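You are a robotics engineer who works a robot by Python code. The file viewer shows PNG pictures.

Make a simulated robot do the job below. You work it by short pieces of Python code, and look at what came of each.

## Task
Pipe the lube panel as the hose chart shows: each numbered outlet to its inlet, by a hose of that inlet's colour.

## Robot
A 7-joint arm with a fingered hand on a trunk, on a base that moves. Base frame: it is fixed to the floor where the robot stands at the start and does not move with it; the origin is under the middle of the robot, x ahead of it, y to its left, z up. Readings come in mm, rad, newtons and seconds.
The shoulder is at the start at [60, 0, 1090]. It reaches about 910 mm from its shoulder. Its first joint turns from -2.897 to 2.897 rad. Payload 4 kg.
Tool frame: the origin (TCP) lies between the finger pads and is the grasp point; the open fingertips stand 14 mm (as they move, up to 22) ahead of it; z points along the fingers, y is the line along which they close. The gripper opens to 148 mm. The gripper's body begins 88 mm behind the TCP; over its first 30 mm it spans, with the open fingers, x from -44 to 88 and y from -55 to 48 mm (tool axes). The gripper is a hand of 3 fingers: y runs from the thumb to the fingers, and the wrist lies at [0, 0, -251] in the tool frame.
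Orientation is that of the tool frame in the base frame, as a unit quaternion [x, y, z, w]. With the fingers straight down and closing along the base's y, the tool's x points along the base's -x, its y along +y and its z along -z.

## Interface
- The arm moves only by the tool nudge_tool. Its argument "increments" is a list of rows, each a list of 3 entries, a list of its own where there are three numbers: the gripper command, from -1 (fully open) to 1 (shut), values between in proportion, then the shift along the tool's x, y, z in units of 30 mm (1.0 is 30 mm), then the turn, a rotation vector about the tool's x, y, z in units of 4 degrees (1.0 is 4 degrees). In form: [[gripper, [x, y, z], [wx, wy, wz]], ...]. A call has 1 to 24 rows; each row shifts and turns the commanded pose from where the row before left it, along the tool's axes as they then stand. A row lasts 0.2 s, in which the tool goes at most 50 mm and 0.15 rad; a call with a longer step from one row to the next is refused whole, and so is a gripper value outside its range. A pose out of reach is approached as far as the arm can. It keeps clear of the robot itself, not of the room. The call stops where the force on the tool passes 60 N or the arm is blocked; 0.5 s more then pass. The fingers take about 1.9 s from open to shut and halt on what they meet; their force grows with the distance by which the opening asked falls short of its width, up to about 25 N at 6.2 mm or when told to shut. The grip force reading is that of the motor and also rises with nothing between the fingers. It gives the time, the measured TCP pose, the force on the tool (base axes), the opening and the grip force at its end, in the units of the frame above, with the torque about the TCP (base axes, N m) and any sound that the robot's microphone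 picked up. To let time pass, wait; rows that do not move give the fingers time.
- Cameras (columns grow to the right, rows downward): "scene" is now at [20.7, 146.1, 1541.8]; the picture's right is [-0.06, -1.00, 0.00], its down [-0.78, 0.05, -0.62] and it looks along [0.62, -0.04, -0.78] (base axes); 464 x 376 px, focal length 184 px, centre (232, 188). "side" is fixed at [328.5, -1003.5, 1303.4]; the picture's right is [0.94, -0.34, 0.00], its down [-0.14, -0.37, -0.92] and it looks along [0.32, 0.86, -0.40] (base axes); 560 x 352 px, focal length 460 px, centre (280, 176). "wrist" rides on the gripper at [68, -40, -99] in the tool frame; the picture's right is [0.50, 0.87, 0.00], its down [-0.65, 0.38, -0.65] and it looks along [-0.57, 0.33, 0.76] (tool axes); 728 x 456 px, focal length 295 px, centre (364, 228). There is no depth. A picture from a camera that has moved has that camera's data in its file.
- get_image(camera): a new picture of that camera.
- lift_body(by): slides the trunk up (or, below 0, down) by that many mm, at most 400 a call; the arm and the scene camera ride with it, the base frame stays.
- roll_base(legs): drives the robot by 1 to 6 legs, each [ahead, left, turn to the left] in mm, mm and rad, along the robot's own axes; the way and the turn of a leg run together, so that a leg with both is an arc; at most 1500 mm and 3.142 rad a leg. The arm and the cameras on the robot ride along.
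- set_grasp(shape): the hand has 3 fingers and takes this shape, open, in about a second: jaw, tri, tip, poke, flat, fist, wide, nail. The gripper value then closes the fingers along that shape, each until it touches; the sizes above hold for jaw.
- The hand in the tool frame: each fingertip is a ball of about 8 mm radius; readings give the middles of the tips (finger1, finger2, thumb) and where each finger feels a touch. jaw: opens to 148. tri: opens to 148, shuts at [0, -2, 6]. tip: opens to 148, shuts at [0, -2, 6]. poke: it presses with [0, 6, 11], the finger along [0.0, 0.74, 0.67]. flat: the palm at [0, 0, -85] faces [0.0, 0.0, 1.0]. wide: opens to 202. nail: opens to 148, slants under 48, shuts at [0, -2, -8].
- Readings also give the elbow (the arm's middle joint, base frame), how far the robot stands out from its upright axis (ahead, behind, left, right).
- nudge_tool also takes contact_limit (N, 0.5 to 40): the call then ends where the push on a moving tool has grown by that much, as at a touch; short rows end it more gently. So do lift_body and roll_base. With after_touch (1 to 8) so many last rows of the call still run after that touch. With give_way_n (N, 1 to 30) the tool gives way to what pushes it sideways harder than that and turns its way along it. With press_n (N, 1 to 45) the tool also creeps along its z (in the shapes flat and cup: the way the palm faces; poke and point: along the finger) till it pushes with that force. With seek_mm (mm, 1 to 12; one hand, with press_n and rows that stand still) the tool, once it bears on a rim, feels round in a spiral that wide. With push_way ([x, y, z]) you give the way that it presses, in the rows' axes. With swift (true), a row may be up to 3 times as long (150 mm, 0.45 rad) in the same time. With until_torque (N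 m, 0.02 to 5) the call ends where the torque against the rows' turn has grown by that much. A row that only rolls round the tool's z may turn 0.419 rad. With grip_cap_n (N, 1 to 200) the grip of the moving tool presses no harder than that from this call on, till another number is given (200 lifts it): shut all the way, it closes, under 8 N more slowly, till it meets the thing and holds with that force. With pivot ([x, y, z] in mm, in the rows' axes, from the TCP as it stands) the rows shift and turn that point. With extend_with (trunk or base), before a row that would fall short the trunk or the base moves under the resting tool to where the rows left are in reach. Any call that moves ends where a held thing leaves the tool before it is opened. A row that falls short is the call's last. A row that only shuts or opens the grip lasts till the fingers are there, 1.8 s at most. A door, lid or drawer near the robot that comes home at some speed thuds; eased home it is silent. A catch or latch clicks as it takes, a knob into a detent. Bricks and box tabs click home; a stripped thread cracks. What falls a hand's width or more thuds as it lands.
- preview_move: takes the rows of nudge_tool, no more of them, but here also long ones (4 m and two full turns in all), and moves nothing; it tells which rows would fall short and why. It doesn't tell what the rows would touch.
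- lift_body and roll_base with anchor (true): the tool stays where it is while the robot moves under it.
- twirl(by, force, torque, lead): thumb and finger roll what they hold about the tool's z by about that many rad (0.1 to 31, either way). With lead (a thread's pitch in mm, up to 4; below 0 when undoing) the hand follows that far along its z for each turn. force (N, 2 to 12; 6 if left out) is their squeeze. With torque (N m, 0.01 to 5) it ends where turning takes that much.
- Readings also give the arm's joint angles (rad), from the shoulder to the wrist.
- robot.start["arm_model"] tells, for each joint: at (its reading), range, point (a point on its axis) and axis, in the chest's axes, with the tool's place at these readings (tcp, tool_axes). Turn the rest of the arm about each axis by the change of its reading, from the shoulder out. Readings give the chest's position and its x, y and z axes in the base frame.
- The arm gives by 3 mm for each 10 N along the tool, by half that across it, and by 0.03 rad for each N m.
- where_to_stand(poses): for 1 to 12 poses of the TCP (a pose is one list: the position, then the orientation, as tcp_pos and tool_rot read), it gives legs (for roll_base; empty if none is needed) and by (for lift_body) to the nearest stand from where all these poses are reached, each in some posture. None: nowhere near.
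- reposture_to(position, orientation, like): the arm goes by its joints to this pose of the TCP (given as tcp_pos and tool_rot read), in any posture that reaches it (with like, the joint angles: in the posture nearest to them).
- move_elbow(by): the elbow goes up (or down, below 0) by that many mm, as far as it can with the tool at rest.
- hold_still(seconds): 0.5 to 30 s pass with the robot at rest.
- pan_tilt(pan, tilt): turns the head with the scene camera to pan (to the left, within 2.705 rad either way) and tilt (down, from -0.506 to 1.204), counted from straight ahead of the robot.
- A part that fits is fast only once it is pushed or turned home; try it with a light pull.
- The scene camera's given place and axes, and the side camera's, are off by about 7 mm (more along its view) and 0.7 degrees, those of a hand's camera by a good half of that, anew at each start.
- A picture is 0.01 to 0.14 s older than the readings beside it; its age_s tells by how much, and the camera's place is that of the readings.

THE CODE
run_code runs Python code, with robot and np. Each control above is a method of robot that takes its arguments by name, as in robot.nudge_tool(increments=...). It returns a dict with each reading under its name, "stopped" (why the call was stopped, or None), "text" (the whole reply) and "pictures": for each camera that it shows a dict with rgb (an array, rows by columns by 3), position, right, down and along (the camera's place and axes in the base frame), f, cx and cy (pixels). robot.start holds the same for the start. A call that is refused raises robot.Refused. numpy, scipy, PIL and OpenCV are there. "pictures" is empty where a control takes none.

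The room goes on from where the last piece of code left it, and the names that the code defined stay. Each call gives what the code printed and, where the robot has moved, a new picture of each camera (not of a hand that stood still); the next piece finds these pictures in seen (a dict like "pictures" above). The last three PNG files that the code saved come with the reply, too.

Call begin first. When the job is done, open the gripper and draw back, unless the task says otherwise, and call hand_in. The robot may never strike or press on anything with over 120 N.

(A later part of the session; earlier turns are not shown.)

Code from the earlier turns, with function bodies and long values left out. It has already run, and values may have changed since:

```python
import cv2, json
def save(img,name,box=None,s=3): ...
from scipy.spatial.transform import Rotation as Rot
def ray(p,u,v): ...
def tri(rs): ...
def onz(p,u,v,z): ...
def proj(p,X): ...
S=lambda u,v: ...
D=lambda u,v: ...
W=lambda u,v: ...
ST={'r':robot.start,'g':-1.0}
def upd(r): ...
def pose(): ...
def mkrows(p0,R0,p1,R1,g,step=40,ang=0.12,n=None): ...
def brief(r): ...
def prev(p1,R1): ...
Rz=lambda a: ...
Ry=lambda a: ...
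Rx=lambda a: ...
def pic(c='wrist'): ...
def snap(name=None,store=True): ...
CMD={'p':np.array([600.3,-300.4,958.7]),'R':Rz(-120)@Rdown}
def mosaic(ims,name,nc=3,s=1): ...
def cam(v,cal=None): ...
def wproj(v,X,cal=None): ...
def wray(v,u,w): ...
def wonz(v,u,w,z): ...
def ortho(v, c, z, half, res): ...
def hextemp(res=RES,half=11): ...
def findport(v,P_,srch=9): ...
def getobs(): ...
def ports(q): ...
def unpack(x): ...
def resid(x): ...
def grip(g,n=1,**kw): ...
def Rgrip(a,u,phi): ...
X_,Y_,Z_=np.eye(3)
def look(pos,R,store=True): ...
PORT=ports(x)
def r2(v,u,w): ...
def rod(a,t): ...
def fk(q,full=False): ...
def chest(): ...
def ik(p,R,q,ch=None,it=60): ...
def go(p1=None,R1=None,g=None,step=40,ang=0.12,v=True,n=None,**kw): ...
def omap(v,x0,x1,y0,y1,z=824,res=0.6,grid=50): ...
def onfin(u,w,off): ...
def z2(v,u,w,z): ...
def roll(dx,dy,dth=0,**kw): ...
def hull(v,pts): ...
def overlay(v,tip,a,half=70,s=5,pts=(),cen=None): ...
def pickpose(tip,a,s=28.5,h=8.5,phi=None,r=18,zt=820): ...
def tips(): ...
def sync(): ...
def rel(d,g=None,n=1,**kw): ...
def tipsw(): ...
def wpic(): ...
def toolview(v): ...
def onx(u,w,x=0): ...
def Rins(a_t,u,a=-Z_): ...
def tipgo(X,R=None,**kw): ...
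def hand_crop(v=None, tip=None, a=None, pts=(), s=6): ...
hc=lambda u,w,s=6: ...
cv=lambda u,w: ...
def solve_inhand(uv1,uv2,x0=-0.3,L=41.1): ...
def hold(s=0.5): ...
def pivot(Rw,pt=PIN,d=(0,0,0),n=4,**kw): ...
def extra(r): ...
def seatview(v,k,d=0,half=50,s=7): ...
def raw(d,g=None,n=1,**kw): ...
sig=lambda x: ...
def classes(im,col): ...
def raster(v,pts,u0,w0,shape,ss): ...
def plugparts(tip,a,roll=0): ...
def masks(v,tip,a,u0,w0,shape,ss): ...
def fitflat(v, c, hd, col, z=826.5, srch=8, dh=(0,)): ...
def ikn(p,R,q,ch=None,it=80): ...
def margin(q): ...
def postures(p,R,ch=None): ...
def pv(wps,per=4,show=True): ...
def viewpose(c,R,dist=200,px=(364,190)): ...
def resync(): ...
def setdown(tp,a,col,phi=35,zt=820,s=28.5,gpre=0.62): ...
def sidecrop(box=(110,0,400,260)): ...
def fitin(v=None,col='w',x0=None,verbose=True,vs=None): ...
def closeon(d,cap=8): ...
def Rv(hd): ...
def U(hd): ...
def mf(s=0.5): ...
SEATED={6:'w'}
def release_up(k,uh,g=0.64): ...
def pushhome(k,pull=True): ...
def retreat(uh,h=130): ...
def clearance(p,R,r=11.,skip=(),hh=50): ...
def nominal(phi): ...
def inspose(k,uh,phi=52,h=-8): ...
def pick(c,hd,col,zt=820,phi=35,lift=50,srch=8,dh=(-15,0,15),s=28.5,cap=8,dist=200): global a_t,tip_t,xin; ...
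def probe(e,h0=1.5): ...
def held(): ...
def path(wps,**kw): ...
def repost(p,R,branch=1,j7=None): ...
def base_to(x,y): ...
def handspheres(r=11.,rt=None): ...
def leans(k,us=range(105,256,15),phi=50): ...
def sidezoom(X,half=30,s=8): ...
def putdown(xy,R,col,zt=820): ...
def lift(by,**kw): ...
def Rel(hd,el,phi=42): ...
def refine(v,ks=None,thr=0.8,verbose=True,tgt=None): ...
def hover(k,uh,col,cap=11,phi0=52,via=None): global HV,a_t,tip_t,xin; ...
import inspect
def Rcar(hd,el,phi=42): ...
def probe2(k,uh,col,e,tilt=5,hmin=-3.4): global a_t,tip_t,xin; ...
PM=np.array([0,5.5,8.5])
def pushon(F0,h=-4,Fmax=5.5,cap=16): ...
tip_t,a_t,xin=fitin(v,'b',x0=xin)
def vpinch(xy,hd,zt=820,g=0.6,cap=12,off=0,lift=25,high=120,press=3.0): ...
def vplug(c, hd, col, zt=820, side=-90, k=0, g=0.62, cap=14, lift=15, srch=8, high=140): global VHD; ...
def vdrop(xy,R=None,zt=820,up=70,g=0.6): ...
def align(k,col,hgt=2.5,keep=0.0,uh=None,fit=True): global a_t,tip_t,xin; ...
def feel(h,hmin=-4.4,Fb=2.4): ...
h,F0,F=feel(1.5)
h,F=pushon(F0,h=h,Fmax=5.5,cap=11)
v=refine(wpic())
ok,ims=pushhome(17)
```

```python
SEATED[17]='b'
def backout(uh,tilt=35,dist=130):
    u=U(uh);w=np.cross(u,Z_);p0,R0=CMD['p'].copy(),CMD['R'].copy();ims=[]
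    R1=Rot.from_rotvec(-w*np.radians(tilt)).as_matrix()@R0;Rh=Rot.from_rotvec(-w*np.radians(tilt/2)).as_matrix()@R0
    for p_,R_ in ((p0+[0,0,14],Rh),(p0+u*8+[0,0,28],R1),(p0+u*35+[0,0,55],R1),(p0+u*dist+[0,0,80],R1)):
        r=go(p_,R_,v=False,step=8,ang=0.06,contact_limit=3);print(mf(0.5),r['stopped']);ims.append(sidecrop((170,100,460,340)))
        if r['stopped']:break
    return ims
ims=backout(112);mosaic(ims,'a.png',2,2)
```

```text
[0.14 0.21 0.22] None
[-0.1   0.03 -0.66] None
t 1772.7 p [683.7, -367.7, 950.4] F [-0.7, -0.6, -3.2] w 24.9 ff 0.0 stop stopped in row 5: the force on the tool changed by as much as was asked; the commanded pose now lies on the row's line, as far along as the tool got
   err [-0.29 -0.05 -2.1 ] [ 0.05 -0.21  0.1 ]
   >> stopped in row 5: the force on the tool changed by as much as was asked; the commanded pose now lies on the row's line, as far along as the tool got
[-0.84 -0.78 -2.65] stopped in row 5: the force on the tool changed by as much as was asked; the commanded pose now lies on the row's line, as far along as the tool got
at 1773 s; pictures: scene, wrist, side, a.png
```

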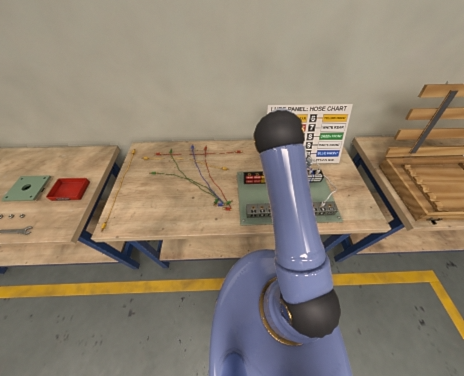

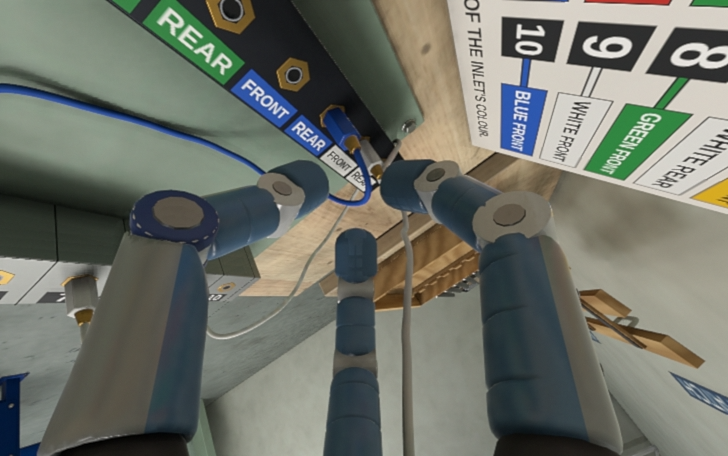

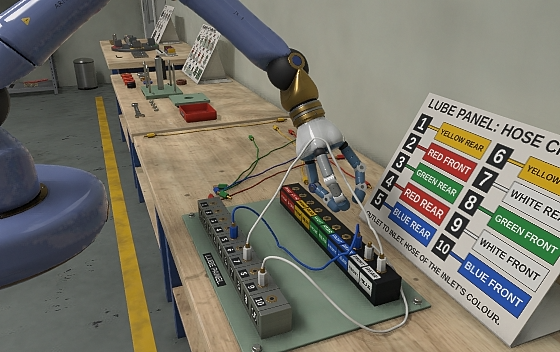

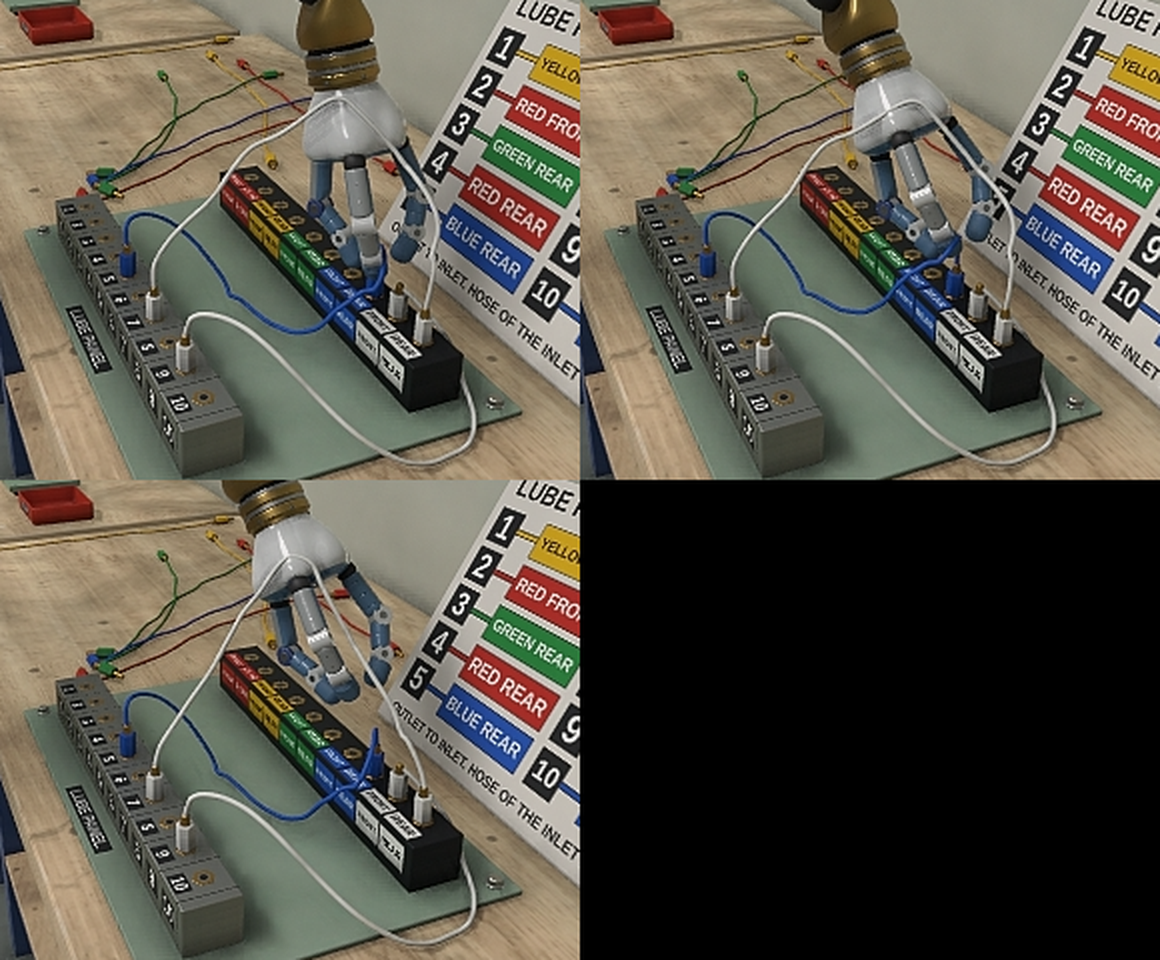

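```python
u=U(105);w=np.cross(u,Z_);R1=Rot.from_rotvec(-w*np.radians(20)).as_matrix()@CMD['R'];p0=CMD['p'].copy();ims=[]
wps=[(p0+u*10+[0,0,-28],R1),(p0+u*60+[0,0,-35],R1),(p0+u*120+[0,0,-35],R1),(p0+u*180+[0,0,-20],R1)];pv(wps)
for p_,R_ in wps:
    r=go(p_,R_,v=False,step=8,ang=0.06,contact_limit=3.5);print(mf(0.5),r['stopped']);ims.append(sidecrop((170,100,460,340)))
    if r['stopped']:break
mosaic(ims,'a.png',2,2)
```

```text
PV: every row is in reach
fingertips at the last pose, as now bent (base frame): [[660.0, -196.0, 934.0], [628.0, -211.0, 938.0], [633.0, -188.0, 911.0]]
[-0.17 -0.09  0.06] None
[-0.28 -0.27  0.12] None
[-0.07 -0.13 -0.28] None
[ 0.27 -0.08 -0.01] None
at 1786 s; pictures: scene, wrist, side, a.png
```

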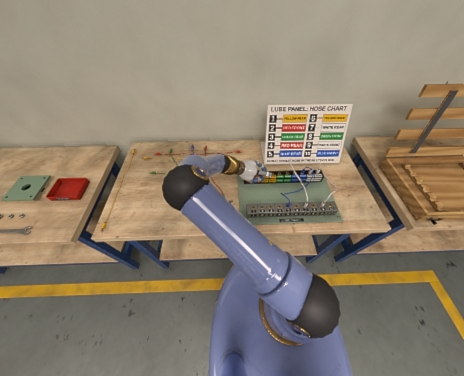

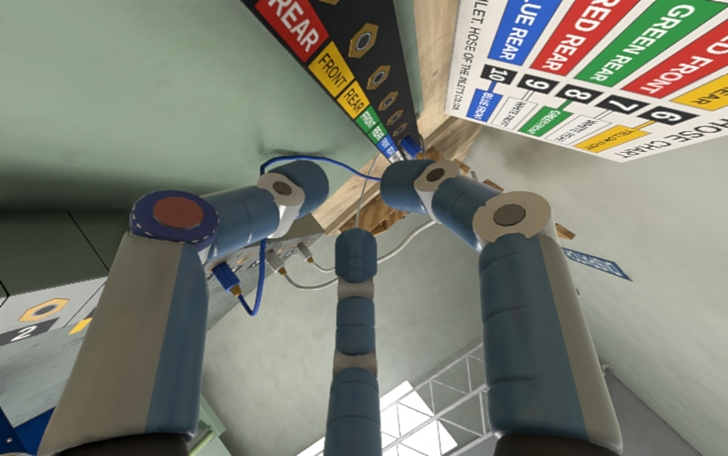

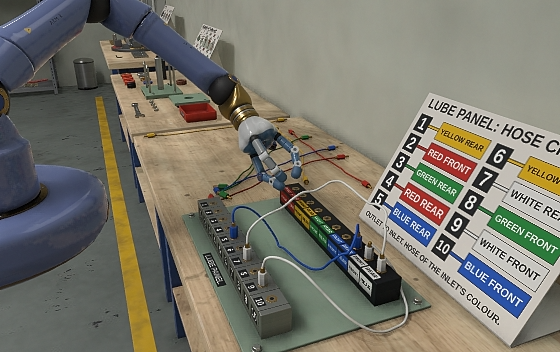

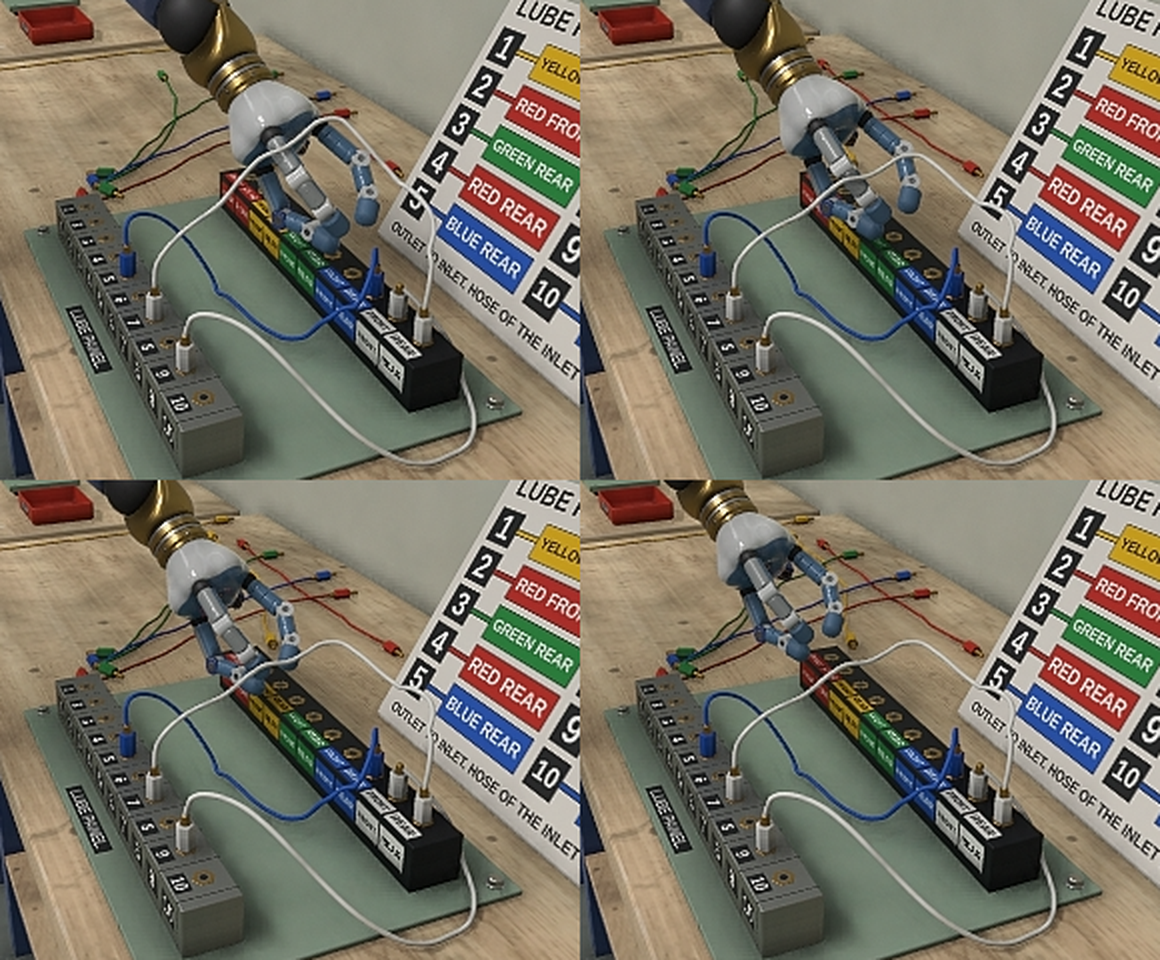

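```python
path([([620,-150,1020],CMD['R']),([600,-120,1080],Rv(150))],g=0.2)
base_to(78,110)
Rf=Rgrip(U(0),Z_,35)
tp=np.array([945,191,826.5])+24.15*U(0);p,Rp=pickpose(tp,U(0),s=28.5,phi=35,zt=820);vp=viewpose([945,191,826.5],Rf,200);print(p,vp)
print([np.round(q,2) for q in postures(p,Rp)]);print([np.round(q,2) for q in postures(vp+[0,0,50],Rp)])
for hd in (0,-45,-90):
    print(hd,[np.round(q,2) for q in postures([560,40,1340],Rel(hd,20))][:2])
print([np.round(q,2) for q in postures([455,30,840],Rel(-90,0))])
```

```text
rolled [79.4, 109.0, -0.001] [79.4, 112.4, 1138.2] None []
[940.9  191.   839.31] [898.35 164.23 883.7 ]
[array([ 0.  ,  1.38,  0.29,  0.94,  0.91, -0.26,  2.04]), array([-0.36,  1.42, -0.51,  0.94, -0.63, -0.14, -1.96]), array([-0.41,  1.45, -0.65,  0.94, -0.81, -0.18, -1.64])]
[array([-0.43,  1.1 , -0.55,  1.36, -0.66, -0.26, -2.01]), array([ 0.16,  1.06,  0.43,  1.36,  0.81, -0.35,  2.08])]
0 [array([ 0.79, -0.51,  0.27,  2.22,  1.25,  0.6 ,  1.86]), array([-0.87, -0.76, -0.65,  2.22,  1.98, -0.52,  0.81])]
-45 [array([-0.36, -0.26, -0.01,  2.06,  1.88, -1.08,  1.64]), array([-0.07, -0.27,  0.22,  2.06, -1.2 ,  1.01, -1.53])]
-90 [array([-0.86,  0.32, -0.64,  1.47, -0.96,  1.7 , -1.35]), array([-0.57,  0.28, -0.26,  1.47,  2.08, -1.78,  1.85])]
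[array([-0.21,  0.87,  0.12,  2.23, -1.27,  0.94, -0.03]), array([-0.54,  0.89, -0.24,  2.23, -1.05,  0.69, -0.17]), array([-0.96,  1.06, -0.69,  2.23, -0.37,  0.42, -0.75]), array([-0.8 ,  0.97, -0.51,  2.23,  2.4 , -0.51,  2.72])]
at 1792 s; pictures: scene, wrist, side
```

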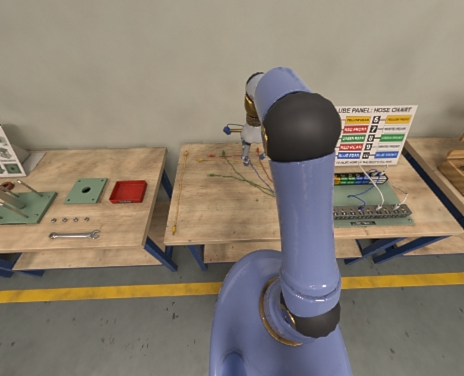

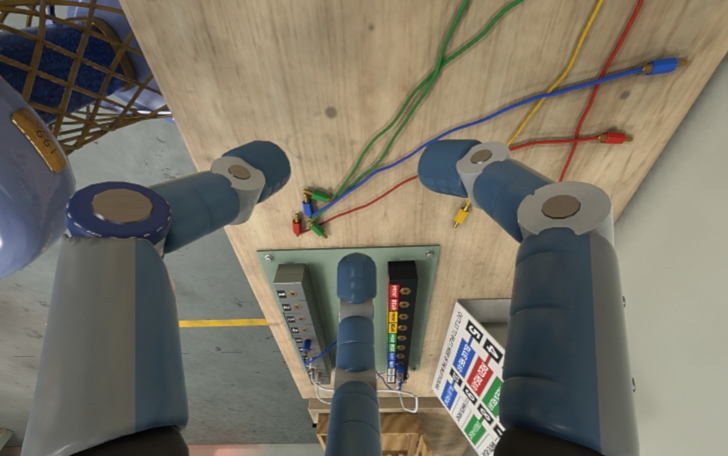

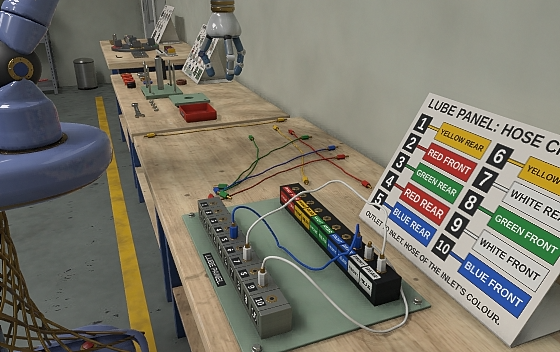

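```python
path([([600,100,1080],Rv(200))]);base_to(78,330)
print([np.round(q,2) for q in postures(p,Rp)])
path([([640,260,1080],Rv(270))]);print(ST['r']['joint angles'])
wps=[([760,230,1020],Rel(-45,-25)),(vp+[0,0,50],Rp),(p,Rp),([850,160,1000],Rel(-10,10)),([680,80,1200],Rel(-30,20)),([600,40,1330],Rel(-50,20)),([520,450,1330],Rel(-90,20)),([470,30,850],Rel(-90,0))]
r=pv(wps,per=3)
```

```text
rolled [79.1, 334.4, 0.0] [76.8, 333.6, 1137.2] None []
[array([ 0.19,  1.42, -0.1 ,  0.82, -1.32, -0.24, -1.86]), array([ 0.32,  1.43,  0.22,  0.82, -1.52, -0.1 , -1.98]), array([0.4 , 1.45, 0.42, 0.82, 1.31, 0.02, 1.29]), array([0.41, 1.46, 0.46, 0.82, 0.68, 0.01, 1.89])]
[0.115, 0.503, -0.045, 1.443, 0.024, 1.201, -1.74]
PV: every row is in reach
fingertips at the last pose, as now bent (base frame): [[437.0, 39.0, 832.0], [502.0, 39.0, 832.0], [469.0, 1.0, 874.0]]
at 1798 s; pictures: scene, wrist, side
```

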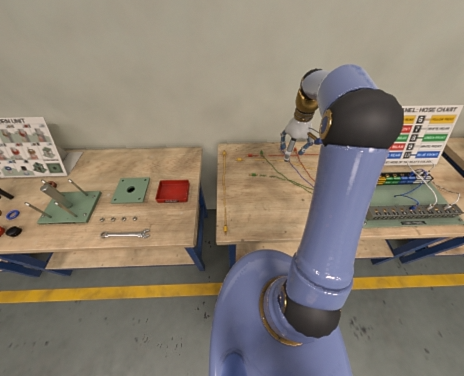

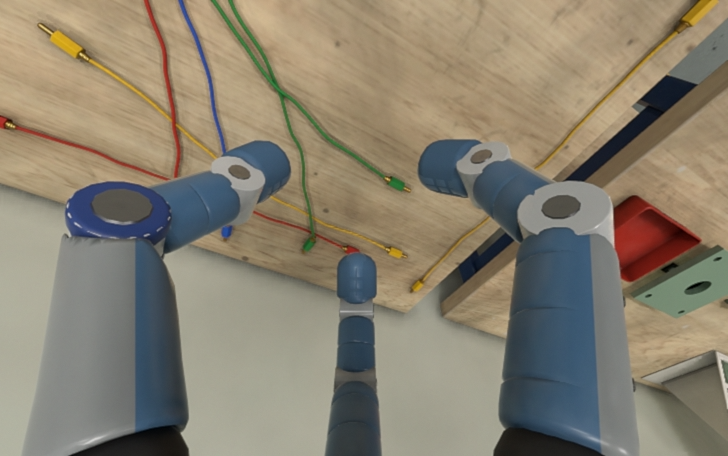

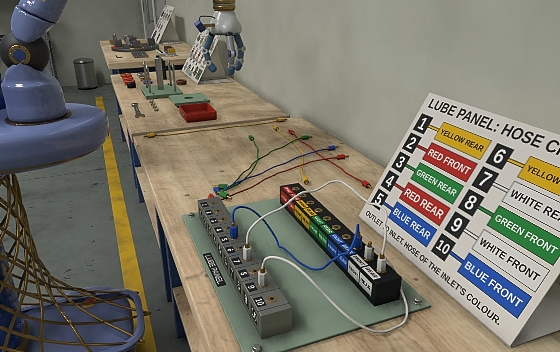

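```python
src=inspect.getsource(fitin).replace('(x[4]/3)**2','(x[4]/1.2)**2');exec(src)
path([([760,230,1020],Rel(-45,-25))])
pick((945,191),0,'b',zt=820,srch=10,cap=8)
path([([850,160,1000],Rel(-10,10)),([690,80,1200],Rel(-30,25)),([590,-5,1300],Rel(-30,30)),([580,-10,1390],Rel(-30,30))],step=25)
hold();tips();save(sidecrop((130,20,440,320)),'b.png',None,2)
```

```text
fit b centre [938.26 192.33] hd 7.3 q 0.52
t 1806.9 p [932.8, 192.8, 849.5] F [0.6, -0.4, -0.7] w 28.8 ff 0.2 stop None
   err [-1.39  0.99  2.19] [ 0.12  0.24 -0.02]
   >> out of reach, approached as far as the arm can: row 3 (row 3: joint 7 at its end (1 is at the shoulder); short by 3.0 mm and 0.0 rad)
fit b centre [938.3  192.24] hd 7.0 q 0.42
t 1809.8 p [933.3, 192.2, 840.2] F [-0.3, 0.9, 2.4] w 27.8 ff 0.0 stop stopped in row 8: the force on the tool changed by as much as was asked; the commanded pose now lies on the row's line, as far along as the tool got
   err [ 0.5 -0.6  2.7] [ 0.12 -0.37 -0.13]
   >> touch: [[21.7, 17.0, 11.1], [-21.6, 16.6, 10.4], -]
   >> stopped in row 8: the force on the tool changed by as much as was asked; the commanded pose now lies on the row's line, as far along as the tool got
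w 28.3 ff 0.0 tips [[19.6, 10.0, 6.2], [-18.7, 11.4, 5.1], [-0.2, -22.0, 6.6]] touch [[22.1, 16.8, 11.1], [-21.4, 17.8, 11.5], None] F [-0.03, 0.37, 2.4]
finger z [828.52 828.05]
dz 0.27605249004841426
fit b centre [938.43 191.26] hd 7.0 q 0.64
correction [ 1.16 -1.34  0.  ] along/lat 0.9872886502986827 -1.4678283371510974 dh -0.21896967625490188
w 18.3 ff 8.1 tips [[13.0, 4.1, 3.5], [-12.6, 4.2, 4.5], [0.4, -9.3, 2.6]] touch [[7.8, 5.8, 4.4], [-7.0, 5.5, 5.4], None] F [-0.58, 0.0, 1.92]
   z [827.93 827.29 839.47]
w 18.1 ff 7.9 tips [[11.6, 4.0, 2.6], [-11.1, 2.7, 3.2], [0.4, -9.3, 2.6]] touch [[7.0, 6.0, 5.4], [-5.4, 6.3, 5.5], None] F [-0.02, 0.24, -0.02]
inhand mid [-0.35  6.74  9.64] phi 35.6 yaw 0.0 tip [-0.34 -8.99 31.58] score 69
w 17.2 ff 7.9 tips [[10.1, 4.6, 3.0], [-11.1, 2.7, 3.2], [0.4, -9.3, 2.6]] touch [[6.2, 5.9, 6.1], [-5.0, 6.4, 8.1], None] F [0.13, 0.21, -0.7]
at 1853 s; pictures: scene, wrist, side, a.png, b.png
```

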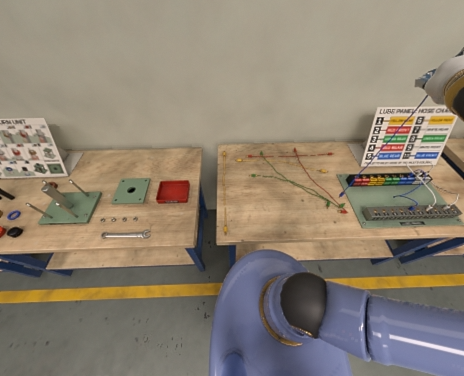

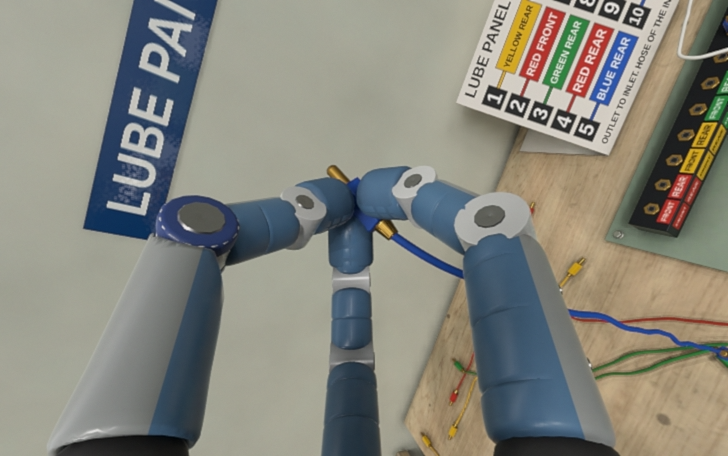

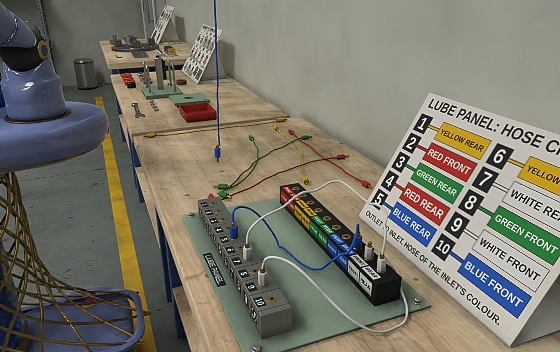

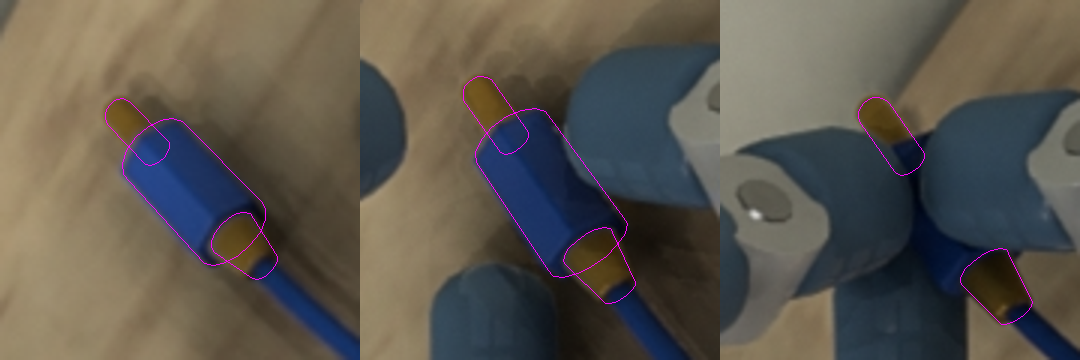

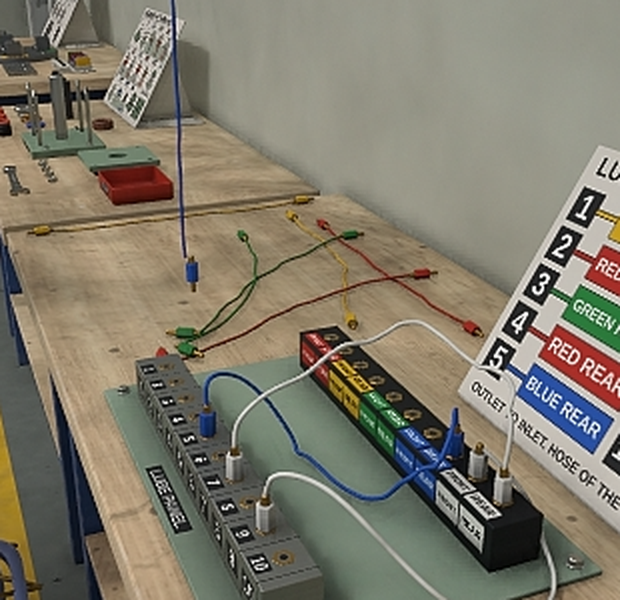

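```python
tip_t,a_t,xin=fitin(None,'b',x0=xin)
path([([590,-60,1390],Rel(-50,30))],step=25)
roll(-70,-520,anchor=True);print(ST['r']['joint angles'],pose()[0])
tip_t,a_t,xin=fitin(None,'b',x0=xin)
pi,Ri=inspose(9,235,50,26)
wps=[([610,-130,1330],Rel(-80,20)),([600,-270,1230],Rel(-90,0)),([560,-400,1100],Rel(-100,-35)),(pi+[0,0,80],Ri),(pi,Ri),(PORT[9]+[0,0,30],Rv(240))]
r=pv(wps,per=4);leans(9,range(195,286,15))
```

```text
inhand mid [-0.45  6.53 10.89] phi 49.5 yaw -0.0 tip [ -0.47 -13.99  28.44] score 53
rolled [37.7, 51.0, 0.0] [40.0, 51.2, 1142.4] None ['touch: [[5.8, 5.9, 7.9], [-5.3, 6.3, 8.7], -]', 'cut short: leg 1']
[1.436, 0.262, 1.874, 1.855, -1.651, 1.34, -1.414] [ 591.5  -61.7 1388.9]
inhand mid [-0.36  6.24 11.16] phi 55.1 yaw -0.6 tip [ -0.62 -15.91  26.59] score 31
PV: would fall short: row 13, 14, 15, 16, 17, 18, 19, 20, 21, 22, 23, 24 (row 13: the arm is stretched; short by 6.0 mm and 0.052 rad; no clear posture reaches the last pose from here; it does with the base 100.0 mm ahead and 0.0 to the left; it does with the tool turned by [-0.122, -0.227, 0.0] rad about the base axes; with extend_with the robot looks for a place from which the rows are in reach)
fingertips at the last pose, as now bent (base frame): [[502.0, -473.0, 897.0], [520.0, -484.0, 897.0], [505.0, -490.0, 898.0]]
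195 held ('f30', 8, 10.2) open ('f30', 8, 5.5) tripod ('f30', 8, -0.7)
210 held ('f30', 'ob', 12.8) open ('f30', 8, 9.5) tripod ('f30', 8, -6.9)
225 held ('f30', 'ob', 12.8) open ('f30', 8, 13.4) tripod ('f30', 8, -2.7)
240 held ('f30', 'ob', 12.8) open ('f30', 8, 17.8) tripod ('f30', 8, 4.1)
255 held ('f30', 'ob', 12.8) open ('f30', 'ob', 18.3) tripod ('f30', 8, 10.5)
270 held ('f30', 'ob', 12.8) open ('f30', 'ob', 18.3) tripod ('f30', 'ob', 13.0)
285 held ('f30', 'ob', 12.8) open ('f30', 'ob', 18.3) tripod ('f150', 8, 12.1)
at 1871 s; pictures: scene, wrist, side
```

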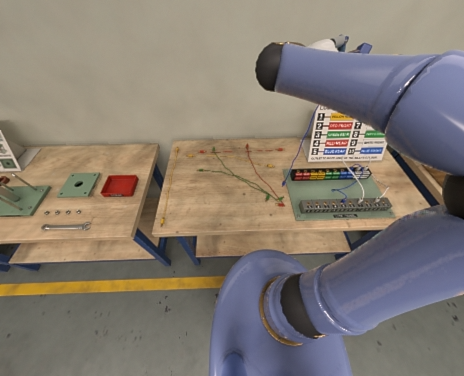

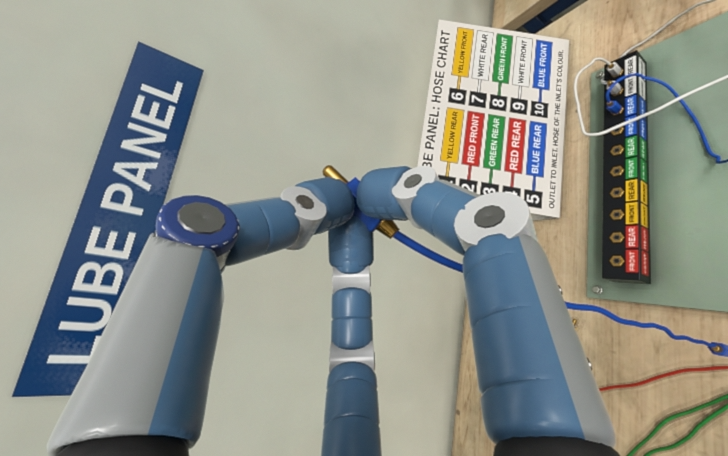

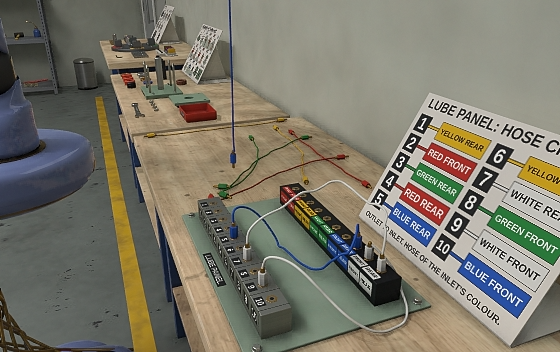

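```python
Rl=Rel(-90,0,45)
wps=[([560,200,1370],Rel(-70,30)),([520,410,1340],Rel(-90,30)),([500,330,1270],Rel(-90,25)),([480,180,1130],Rel(-90,15)),([458,60,950],Rl),([455,30,860],Rl)]
r=pv(wps,per=4);assert 'every row' in r['text']
path(wps[:-1],step=28);tip_t,a_t,xin=fitin(None,'b',x0=xin)
tp,a=putdown((455,35),Rel(-90,0,45),'b')
```

```text
PV: would fall short: row 6, 7, 8, 9, 10, 11, 12, 13 (row 6: joint 6 at its end (1 is at the shoulder); short by 33.0 mm and 0.052 rad; another posture of the arm reaches the last pose; with extend_with the robot looks for a place from which the rows are in reach)
fingertips at the last pose, as now bent (base frame): [[444.0, 30.0, 855.0], [465.0, 29.0, 856.0], [455.0, 21.0, 865.0]]
Traceback (most recent call last):
  File "code151", line 4, in <module>
    r=pv(wps,per=4);assert 'every row' in r['text']
                           ^^^^^^^^^^^^^^^^^^^^^^^^
AssertionError
at 1875 s; pictures: scene, wrist, side
```

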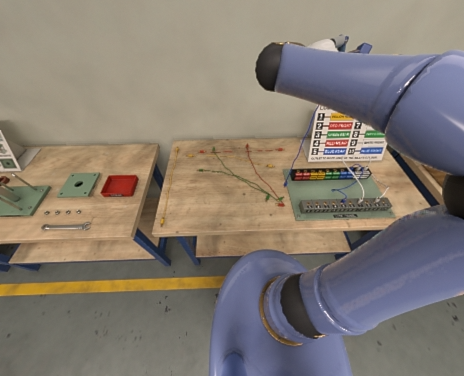

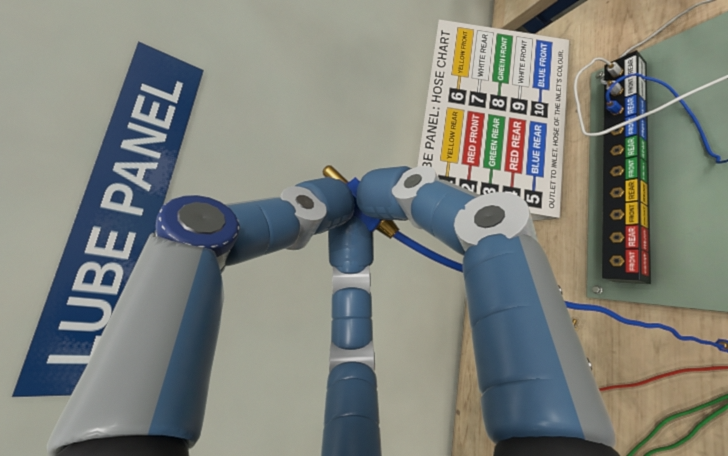

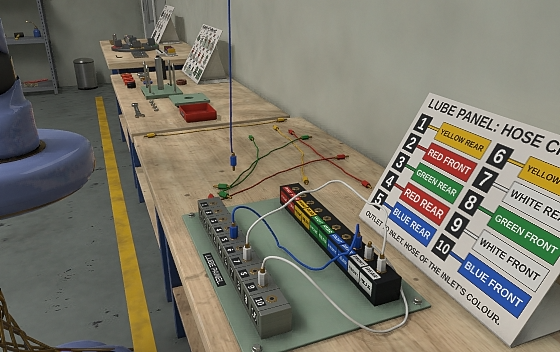

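```python
for h1,h2,h3 in ((-50,-55,-70),(-40,-40,-60),(-25,-30,-50)):
    wps=[([560,200,1370],Rel(h1,30)),([545,420,1340],Rel(h1,30)),([515,330,1270],Rel(h2,25)),([485,180,1130],Rel(h3,15)),([458,60,950],Rl),([455,30,860],Rl)]
    r=pv(wps,per=4)
    if 'every row' in r['text']:break
assert 'every row' in r['text']
path(wps[:-1],step=28);tip_t,a_t,xin=fitin(None,'b',x0=xin)
tp,a=putdown((455,35),Rel(-90,0,45),'b')
```

```text
PV: would fall short: row 8 (row 8: the arm is stretched; short by 14.0 mm and 0.0 rad; another posture of the arm reaches the last pose; with extend_with the robot looks for a place from which the rows are in reach)
fingertips at the last pose, as now bent (base frame): [[444.0, 30.0, 855.0], [465.0, 29.0, 855.0], [455.0, 21.0, 865.0]]
PV: every row is in reach
fingertips at the last pose, as now bent (base frame): [[444.0, 29.0, 855.0], [465.0, 29.0, 855.0], [455.0, 21.0, 865.0]]
inhand mid [-0.33  5.84 10.89] phi 64.4 yaw 1.0 tip [  0.15 -18.5   22.57] score 32
elbow [231.7, 280.7, 1353.5]
t 1895.5 p [455.8, 34.3, 839.1] F [0.0, -0.1, 0.5] w 17.1 ff 7.8 stop stopped in row 13: the held thing left the tool; the commanded pose is now the measured one
   err [ 0.8 -0.7  3.1] [-0.03 -0.17  0.19]
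   >> touch: [[5.1, 5.6, 8.8], [-6.7, 5.3, 8.9], -]
   >> stopped in row 13: the held thing left the tool; the commanded pose is now the measured one
fit b centre [455.89  27.24] hd -86.0 q 0.56
at 1900 s; pictures: scene, wrist, side, a.png
```

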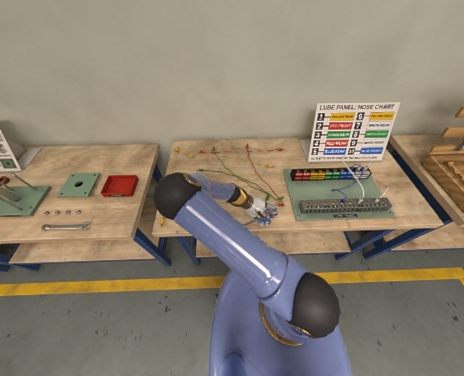

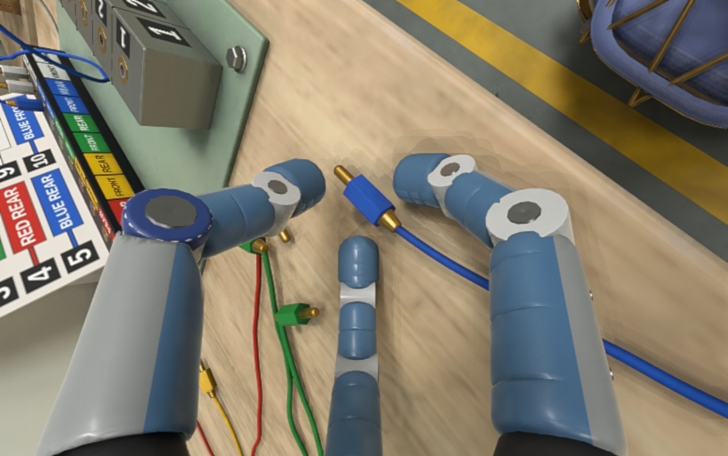

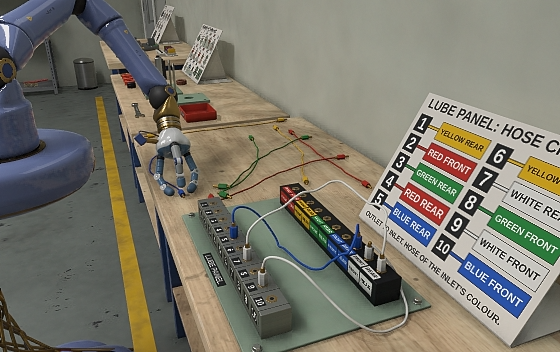

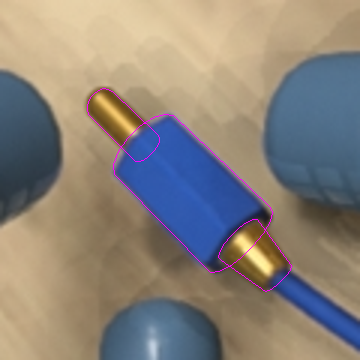

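```python
path([([456,50,960],Rel(-90,-10))],step=25)
roll(-45,-240,anchor=True);print(ST['r']['joint angles'])
def dragpath(k,uh,c,hd,phi=48,xl=462):
    pi,Ri=inspose(k,uh,phi,26);y=PORT[k][1]
    return [([xl,c[1]-60,915],Rel(hd,-15)),([xl+5,max(-110,y+60),965],Rel(-100,-50)),([xl+10,y+25,975],Rel(uh-360,-80,phi)),(pi+[-8,0,35],Ri)]
c=(456,27);tp=np.array([456,27,826.5])+24.15*U(-86);p,Rp=pickpose(tp,U(-86),s=28.5,phi=35,zt=820)
pi,Ri=inspose(9,240,48,26)
r=pv([(p,Rp)]+dragpath(9,240,c,-86)+[(pi,Ri),(PORT[9]+[0,0,30],Rv(245))],per=3)
save(pic('scene')['rgb'],'a.png',(60,110,400,260),4)
```

```text
t 1902.0 p [455.4, 49.1, 955.0] F [0.0, -0.5, 0.4] w 29.9 ff 0.0 stop None
   err [-0.6 -0.9 -5. ] [ 0.08  0.36 -0.  ]
rolled [-1.1, -187.9, -0.003] [-4.3, -186.9, 1143.9] None []
[1.957, -1.028, 2.428, 1.339, 0.077, 1.354, -0.979]
PV: would fall short: row 12, 13, 14, 15, 16, 17, 18, 19, 20, 21 (row 12: joint 1 at its end (1 is at the shoulder); short by 105.0 mm and 0.209 rad; another posture of the arm reaches the last pose; with extend_with the robot looks for a place from which the rows are in reach)
fingertips at the last pose, as now bent (base frame): [[496.0, -464.0, 895.0], [533.0, -480.0, 895.0], [500.0, -502.0, 895.0]]
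at 1908 s; pictures: scene, wrist, side, a.png
```

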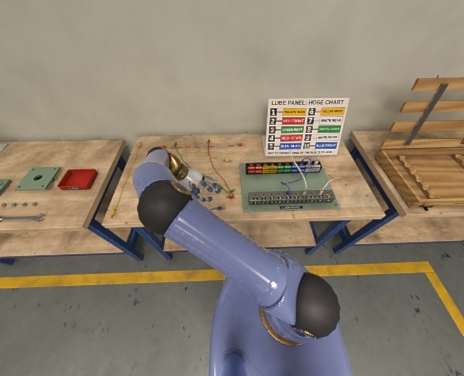

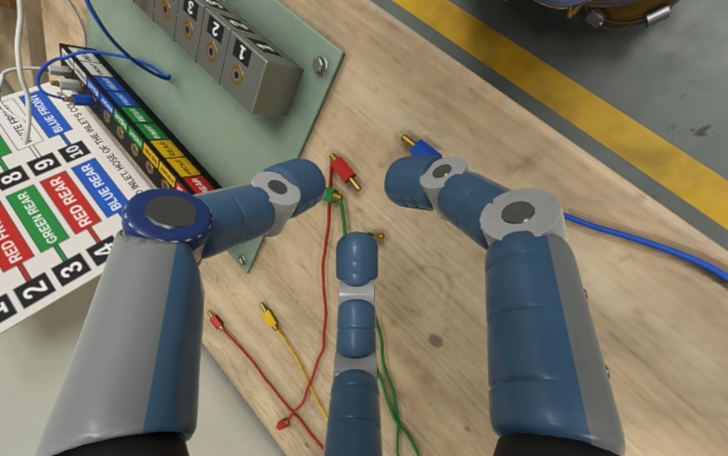

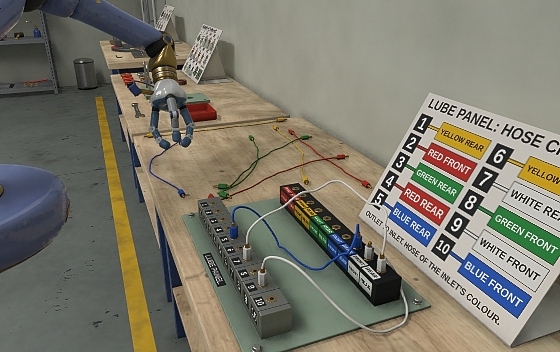

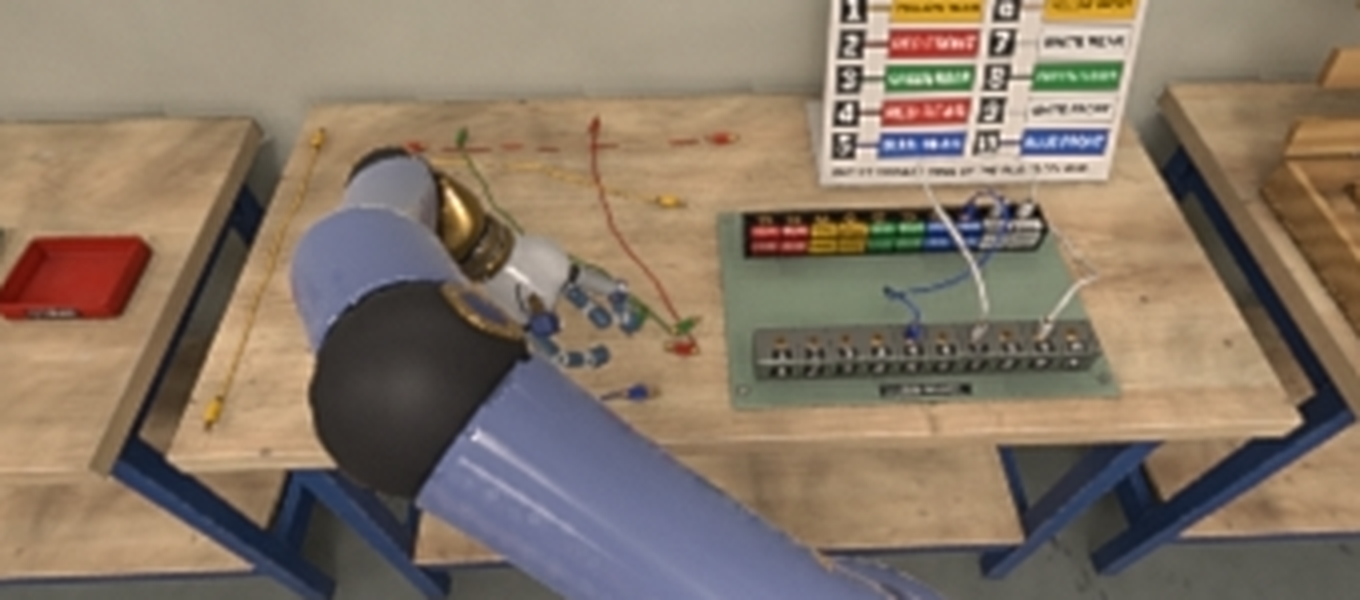

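```python
path([([470,60,1120],Rel(-90,-30))])
repost([470,60,1120],Rel(-90,-30))
r=pv([(p+[0,0,120],Rp),(p,Rp)]+dragpath(9,240,c,-86)+[(pi,Ri),(PORT[9]+[0,0,30],Rv(245))],per=3)
```

```text
repost [-0.82  0.55 -0.25  1.31 -0.13  1.47 -0.95] [-0.789, 0.553, -0.195, 1.304, -0.152, 1.478, -0.929] None
PV: every row is in reach
fingertips at the last pose, as now bent (base frame): [[496.0, -462.0, 894.0], [532.0, -478.0, 894.0], [500.0, -501.0, 894.0]]
at 1914 s; pictures: scene, wrist, side
```

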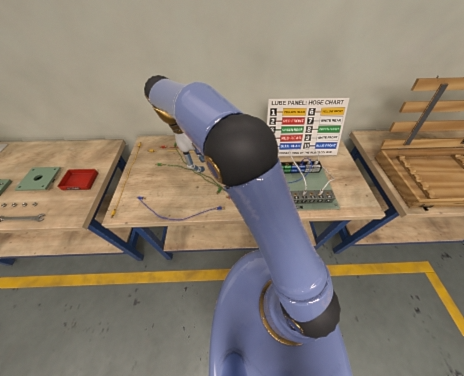

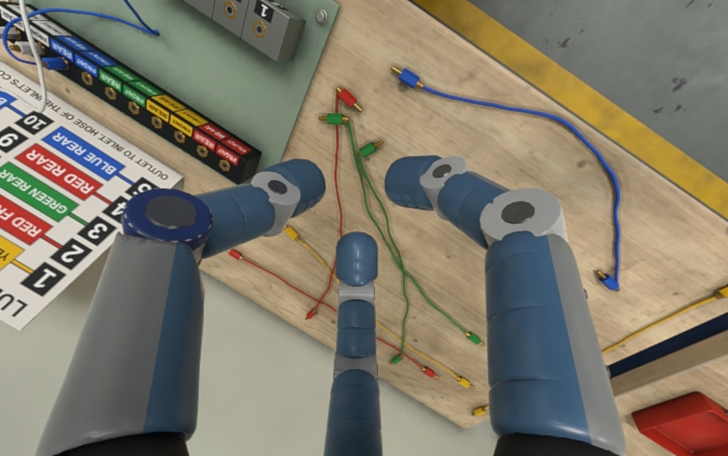

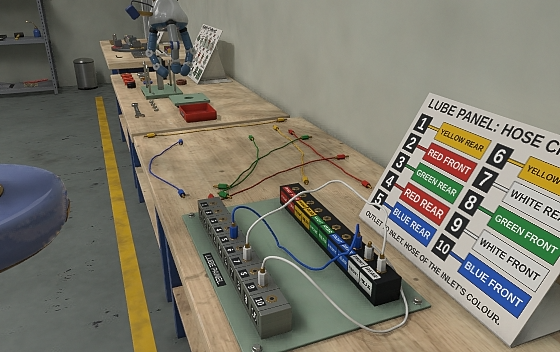

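```python
def insert(k,uh,col,via=None,cap=10,phi0=50):
    global tip_t,a_t,xin,F0,H
    tt,aa=nominal(phi0);R=Rins(aa,U(uh))
    if via is not None: path([(PORT[k]+np.array(w,float)-R@tt,R) for w in via],step=20)
    path([(PORT[k]+[0,0,24]-R@tt,R)],step=15);grip(1,2,grip_cap_n=cap);resync()
    v=wpic();tip_t,a_t,xin=fitin(v,col);ims=[hand_crop(v,tip_t,a_t,s=3)];phi=xin[3]*2
    if not(28<phi<72) or abs(xin[4]*2)>12 or not held(): mosaic(ims,'b.png',1);raise RuntimeError('odd fit')
    keep=float(np.clip((phi-52)*0.5,0,7));tg=-Z_+U(uh)*np.tan(np.radians(keep))
    R=Rins(a_t,U(uh),tg);print('keep',keep,'clear',clearance(PORT[k]+[0,0,-4]-R@tip_t,R))
    path([(PORT[k]+[0,0,7]-R@tip_t,R)],step=10);resync()
    im,e=align(k,col,hgt=3,keep=keep,uh=uh);ims.append(cv2.resize(im,(360,360)))
    for tr in range(3):
        im,e=align(k,col,hgt=1.5,keep=keep,uh=uh);ims.append(cv2.resize(im,(360,360)))
        H,F0,F=feel(1.5,hmin=-3.4)
        if H<-2 or not held():break
        raw([0,0,4.5],n=2);hold()
    tips();ims.append(hand_crop(None,tip_t,a_t,s=3))
    if H>-2 or not held(): print('NOT IN');mosaic(ims,'b.png',4);return False
    u=U(uh);w=np.cross(u,Z_);turn=max(0,xin[3]*2-keep-48);n=max(1,int(np.ceil(turn/6)))
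    for i in range(n):
        pivot(Rot.from_rotvec(w*np.radians(turn/n)).as_matrix(),pt=PM,d=u*(25*np.tan(np.radians(keep))/n)+[0,0,-0.8],n=2);H-=0.8;F=mf()-F0;print(' pivot',F)
    H,F=pushon(F0,h=H,Fmax=6.3,cap=14);tips()
    ims+=[hand_crop(None,None,None,s=3),cv2.resize(sidezoom(PORT[k]+[0,0,15],half=30,s=6),(360,360))];mosaic(ims,'b.png',4);return True
pick(c,-86,'b',zt=820,srch=8,cap=8,lift=40)
path(dragpath(9,240,c,-86),step=25,ang=0.12)
insert(9,240,'b')
```

```text
fit b centre [454.83  26.34] hd -85.8 q 0.50
fit b centre [454.76  27.25] hd -85.8 q 0.53
t 1922.6 p [454.5, 30.6, 840.7] F [0.7, 0.2, 1.9] w 27.3 ff 0.1 stop stopped in row 7: the force on the tool changed by as much as was asked; the commanded pose now lies on the row's line, as far along as the tool got
   err [-0.03  0.17  5.39] [-0.09  0.17 -0.15]
   >> touch: [[22.4, 18.1, 10.6], [-22.3, 17.9, 11.5], -]
   >> stopped in row 7: the force on the tool changed by as much as was asked; the commanded pose now lies on the row's line, as far along as the tool got
w 28.1 ff 0.0 tips [[19.1, 11.0, 5.8], [-19.4, 10.8, 6.4], [0.4, -21.7, 6.2]] touch [[21.6, 18.3, 10.4], [-22.9, 17.9, 11.6], None] F [-0.2, 0.12, 1.72]
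finger z [828.42 828.12]
dz -0.17162357493191394
fit b centre [454.35  26.94] hd -85.9 q 0.64
correction [-0.34  0.83  0.  ] along/lat -0.8504389214619246 -0.28167743965122927 dh 0.087223171922811
w 17.7 ff 7.9 tips [[11.9, 2.8, 3.5], [-12.1, 3.0, 2.1], [0.3, -8.5, 2.1]] touch [[6.9, 5.3, 4.8], [-6.8, 5.0, 5.0], None] F [0.16, 1.33, 3.37]
   z [830.04 830.6  840.07]
w 17.6 ff 7.9 tips [[10.1, 4.5, 3.0], [-11.3, 3.2, 3.4], [0.3, -8.5, 2.1]] touch [[6.1, 6.2, 5.6], [-6.3, 6.2, 6.5], None] F [-0.6, 0.22, -0.07]
inhand mid [-0.45  7.08  8.47] phi 34.6 yaw -0.4 tip [-0.63 -8.26 30.69] score 67
inhand mid [-0.74  6.27 10.7 ] phi 75.4 yaw 0.1 tip [ -0.69 -19.85  17.52] score 16
Traceback (most recent call last):
  File "code155", line 27, in <module>
    insert(9,240,'b')
    ~~~~~~^^^^^^^^^^^
  File "code155", line 8, in insert
    if not(28<phi<72) or abs(xin[4]*2)>12 or not held(): mosaic(ims,'b.png',1);raise RuntimeError('odd fit')
                                                                               ^^^^^^^^^^^^^^^^^^^^^^^^^^^^^
RuntimeError: odd fit
at 1966 s; pictures: scene, wrist, side, a.png, b.png
```

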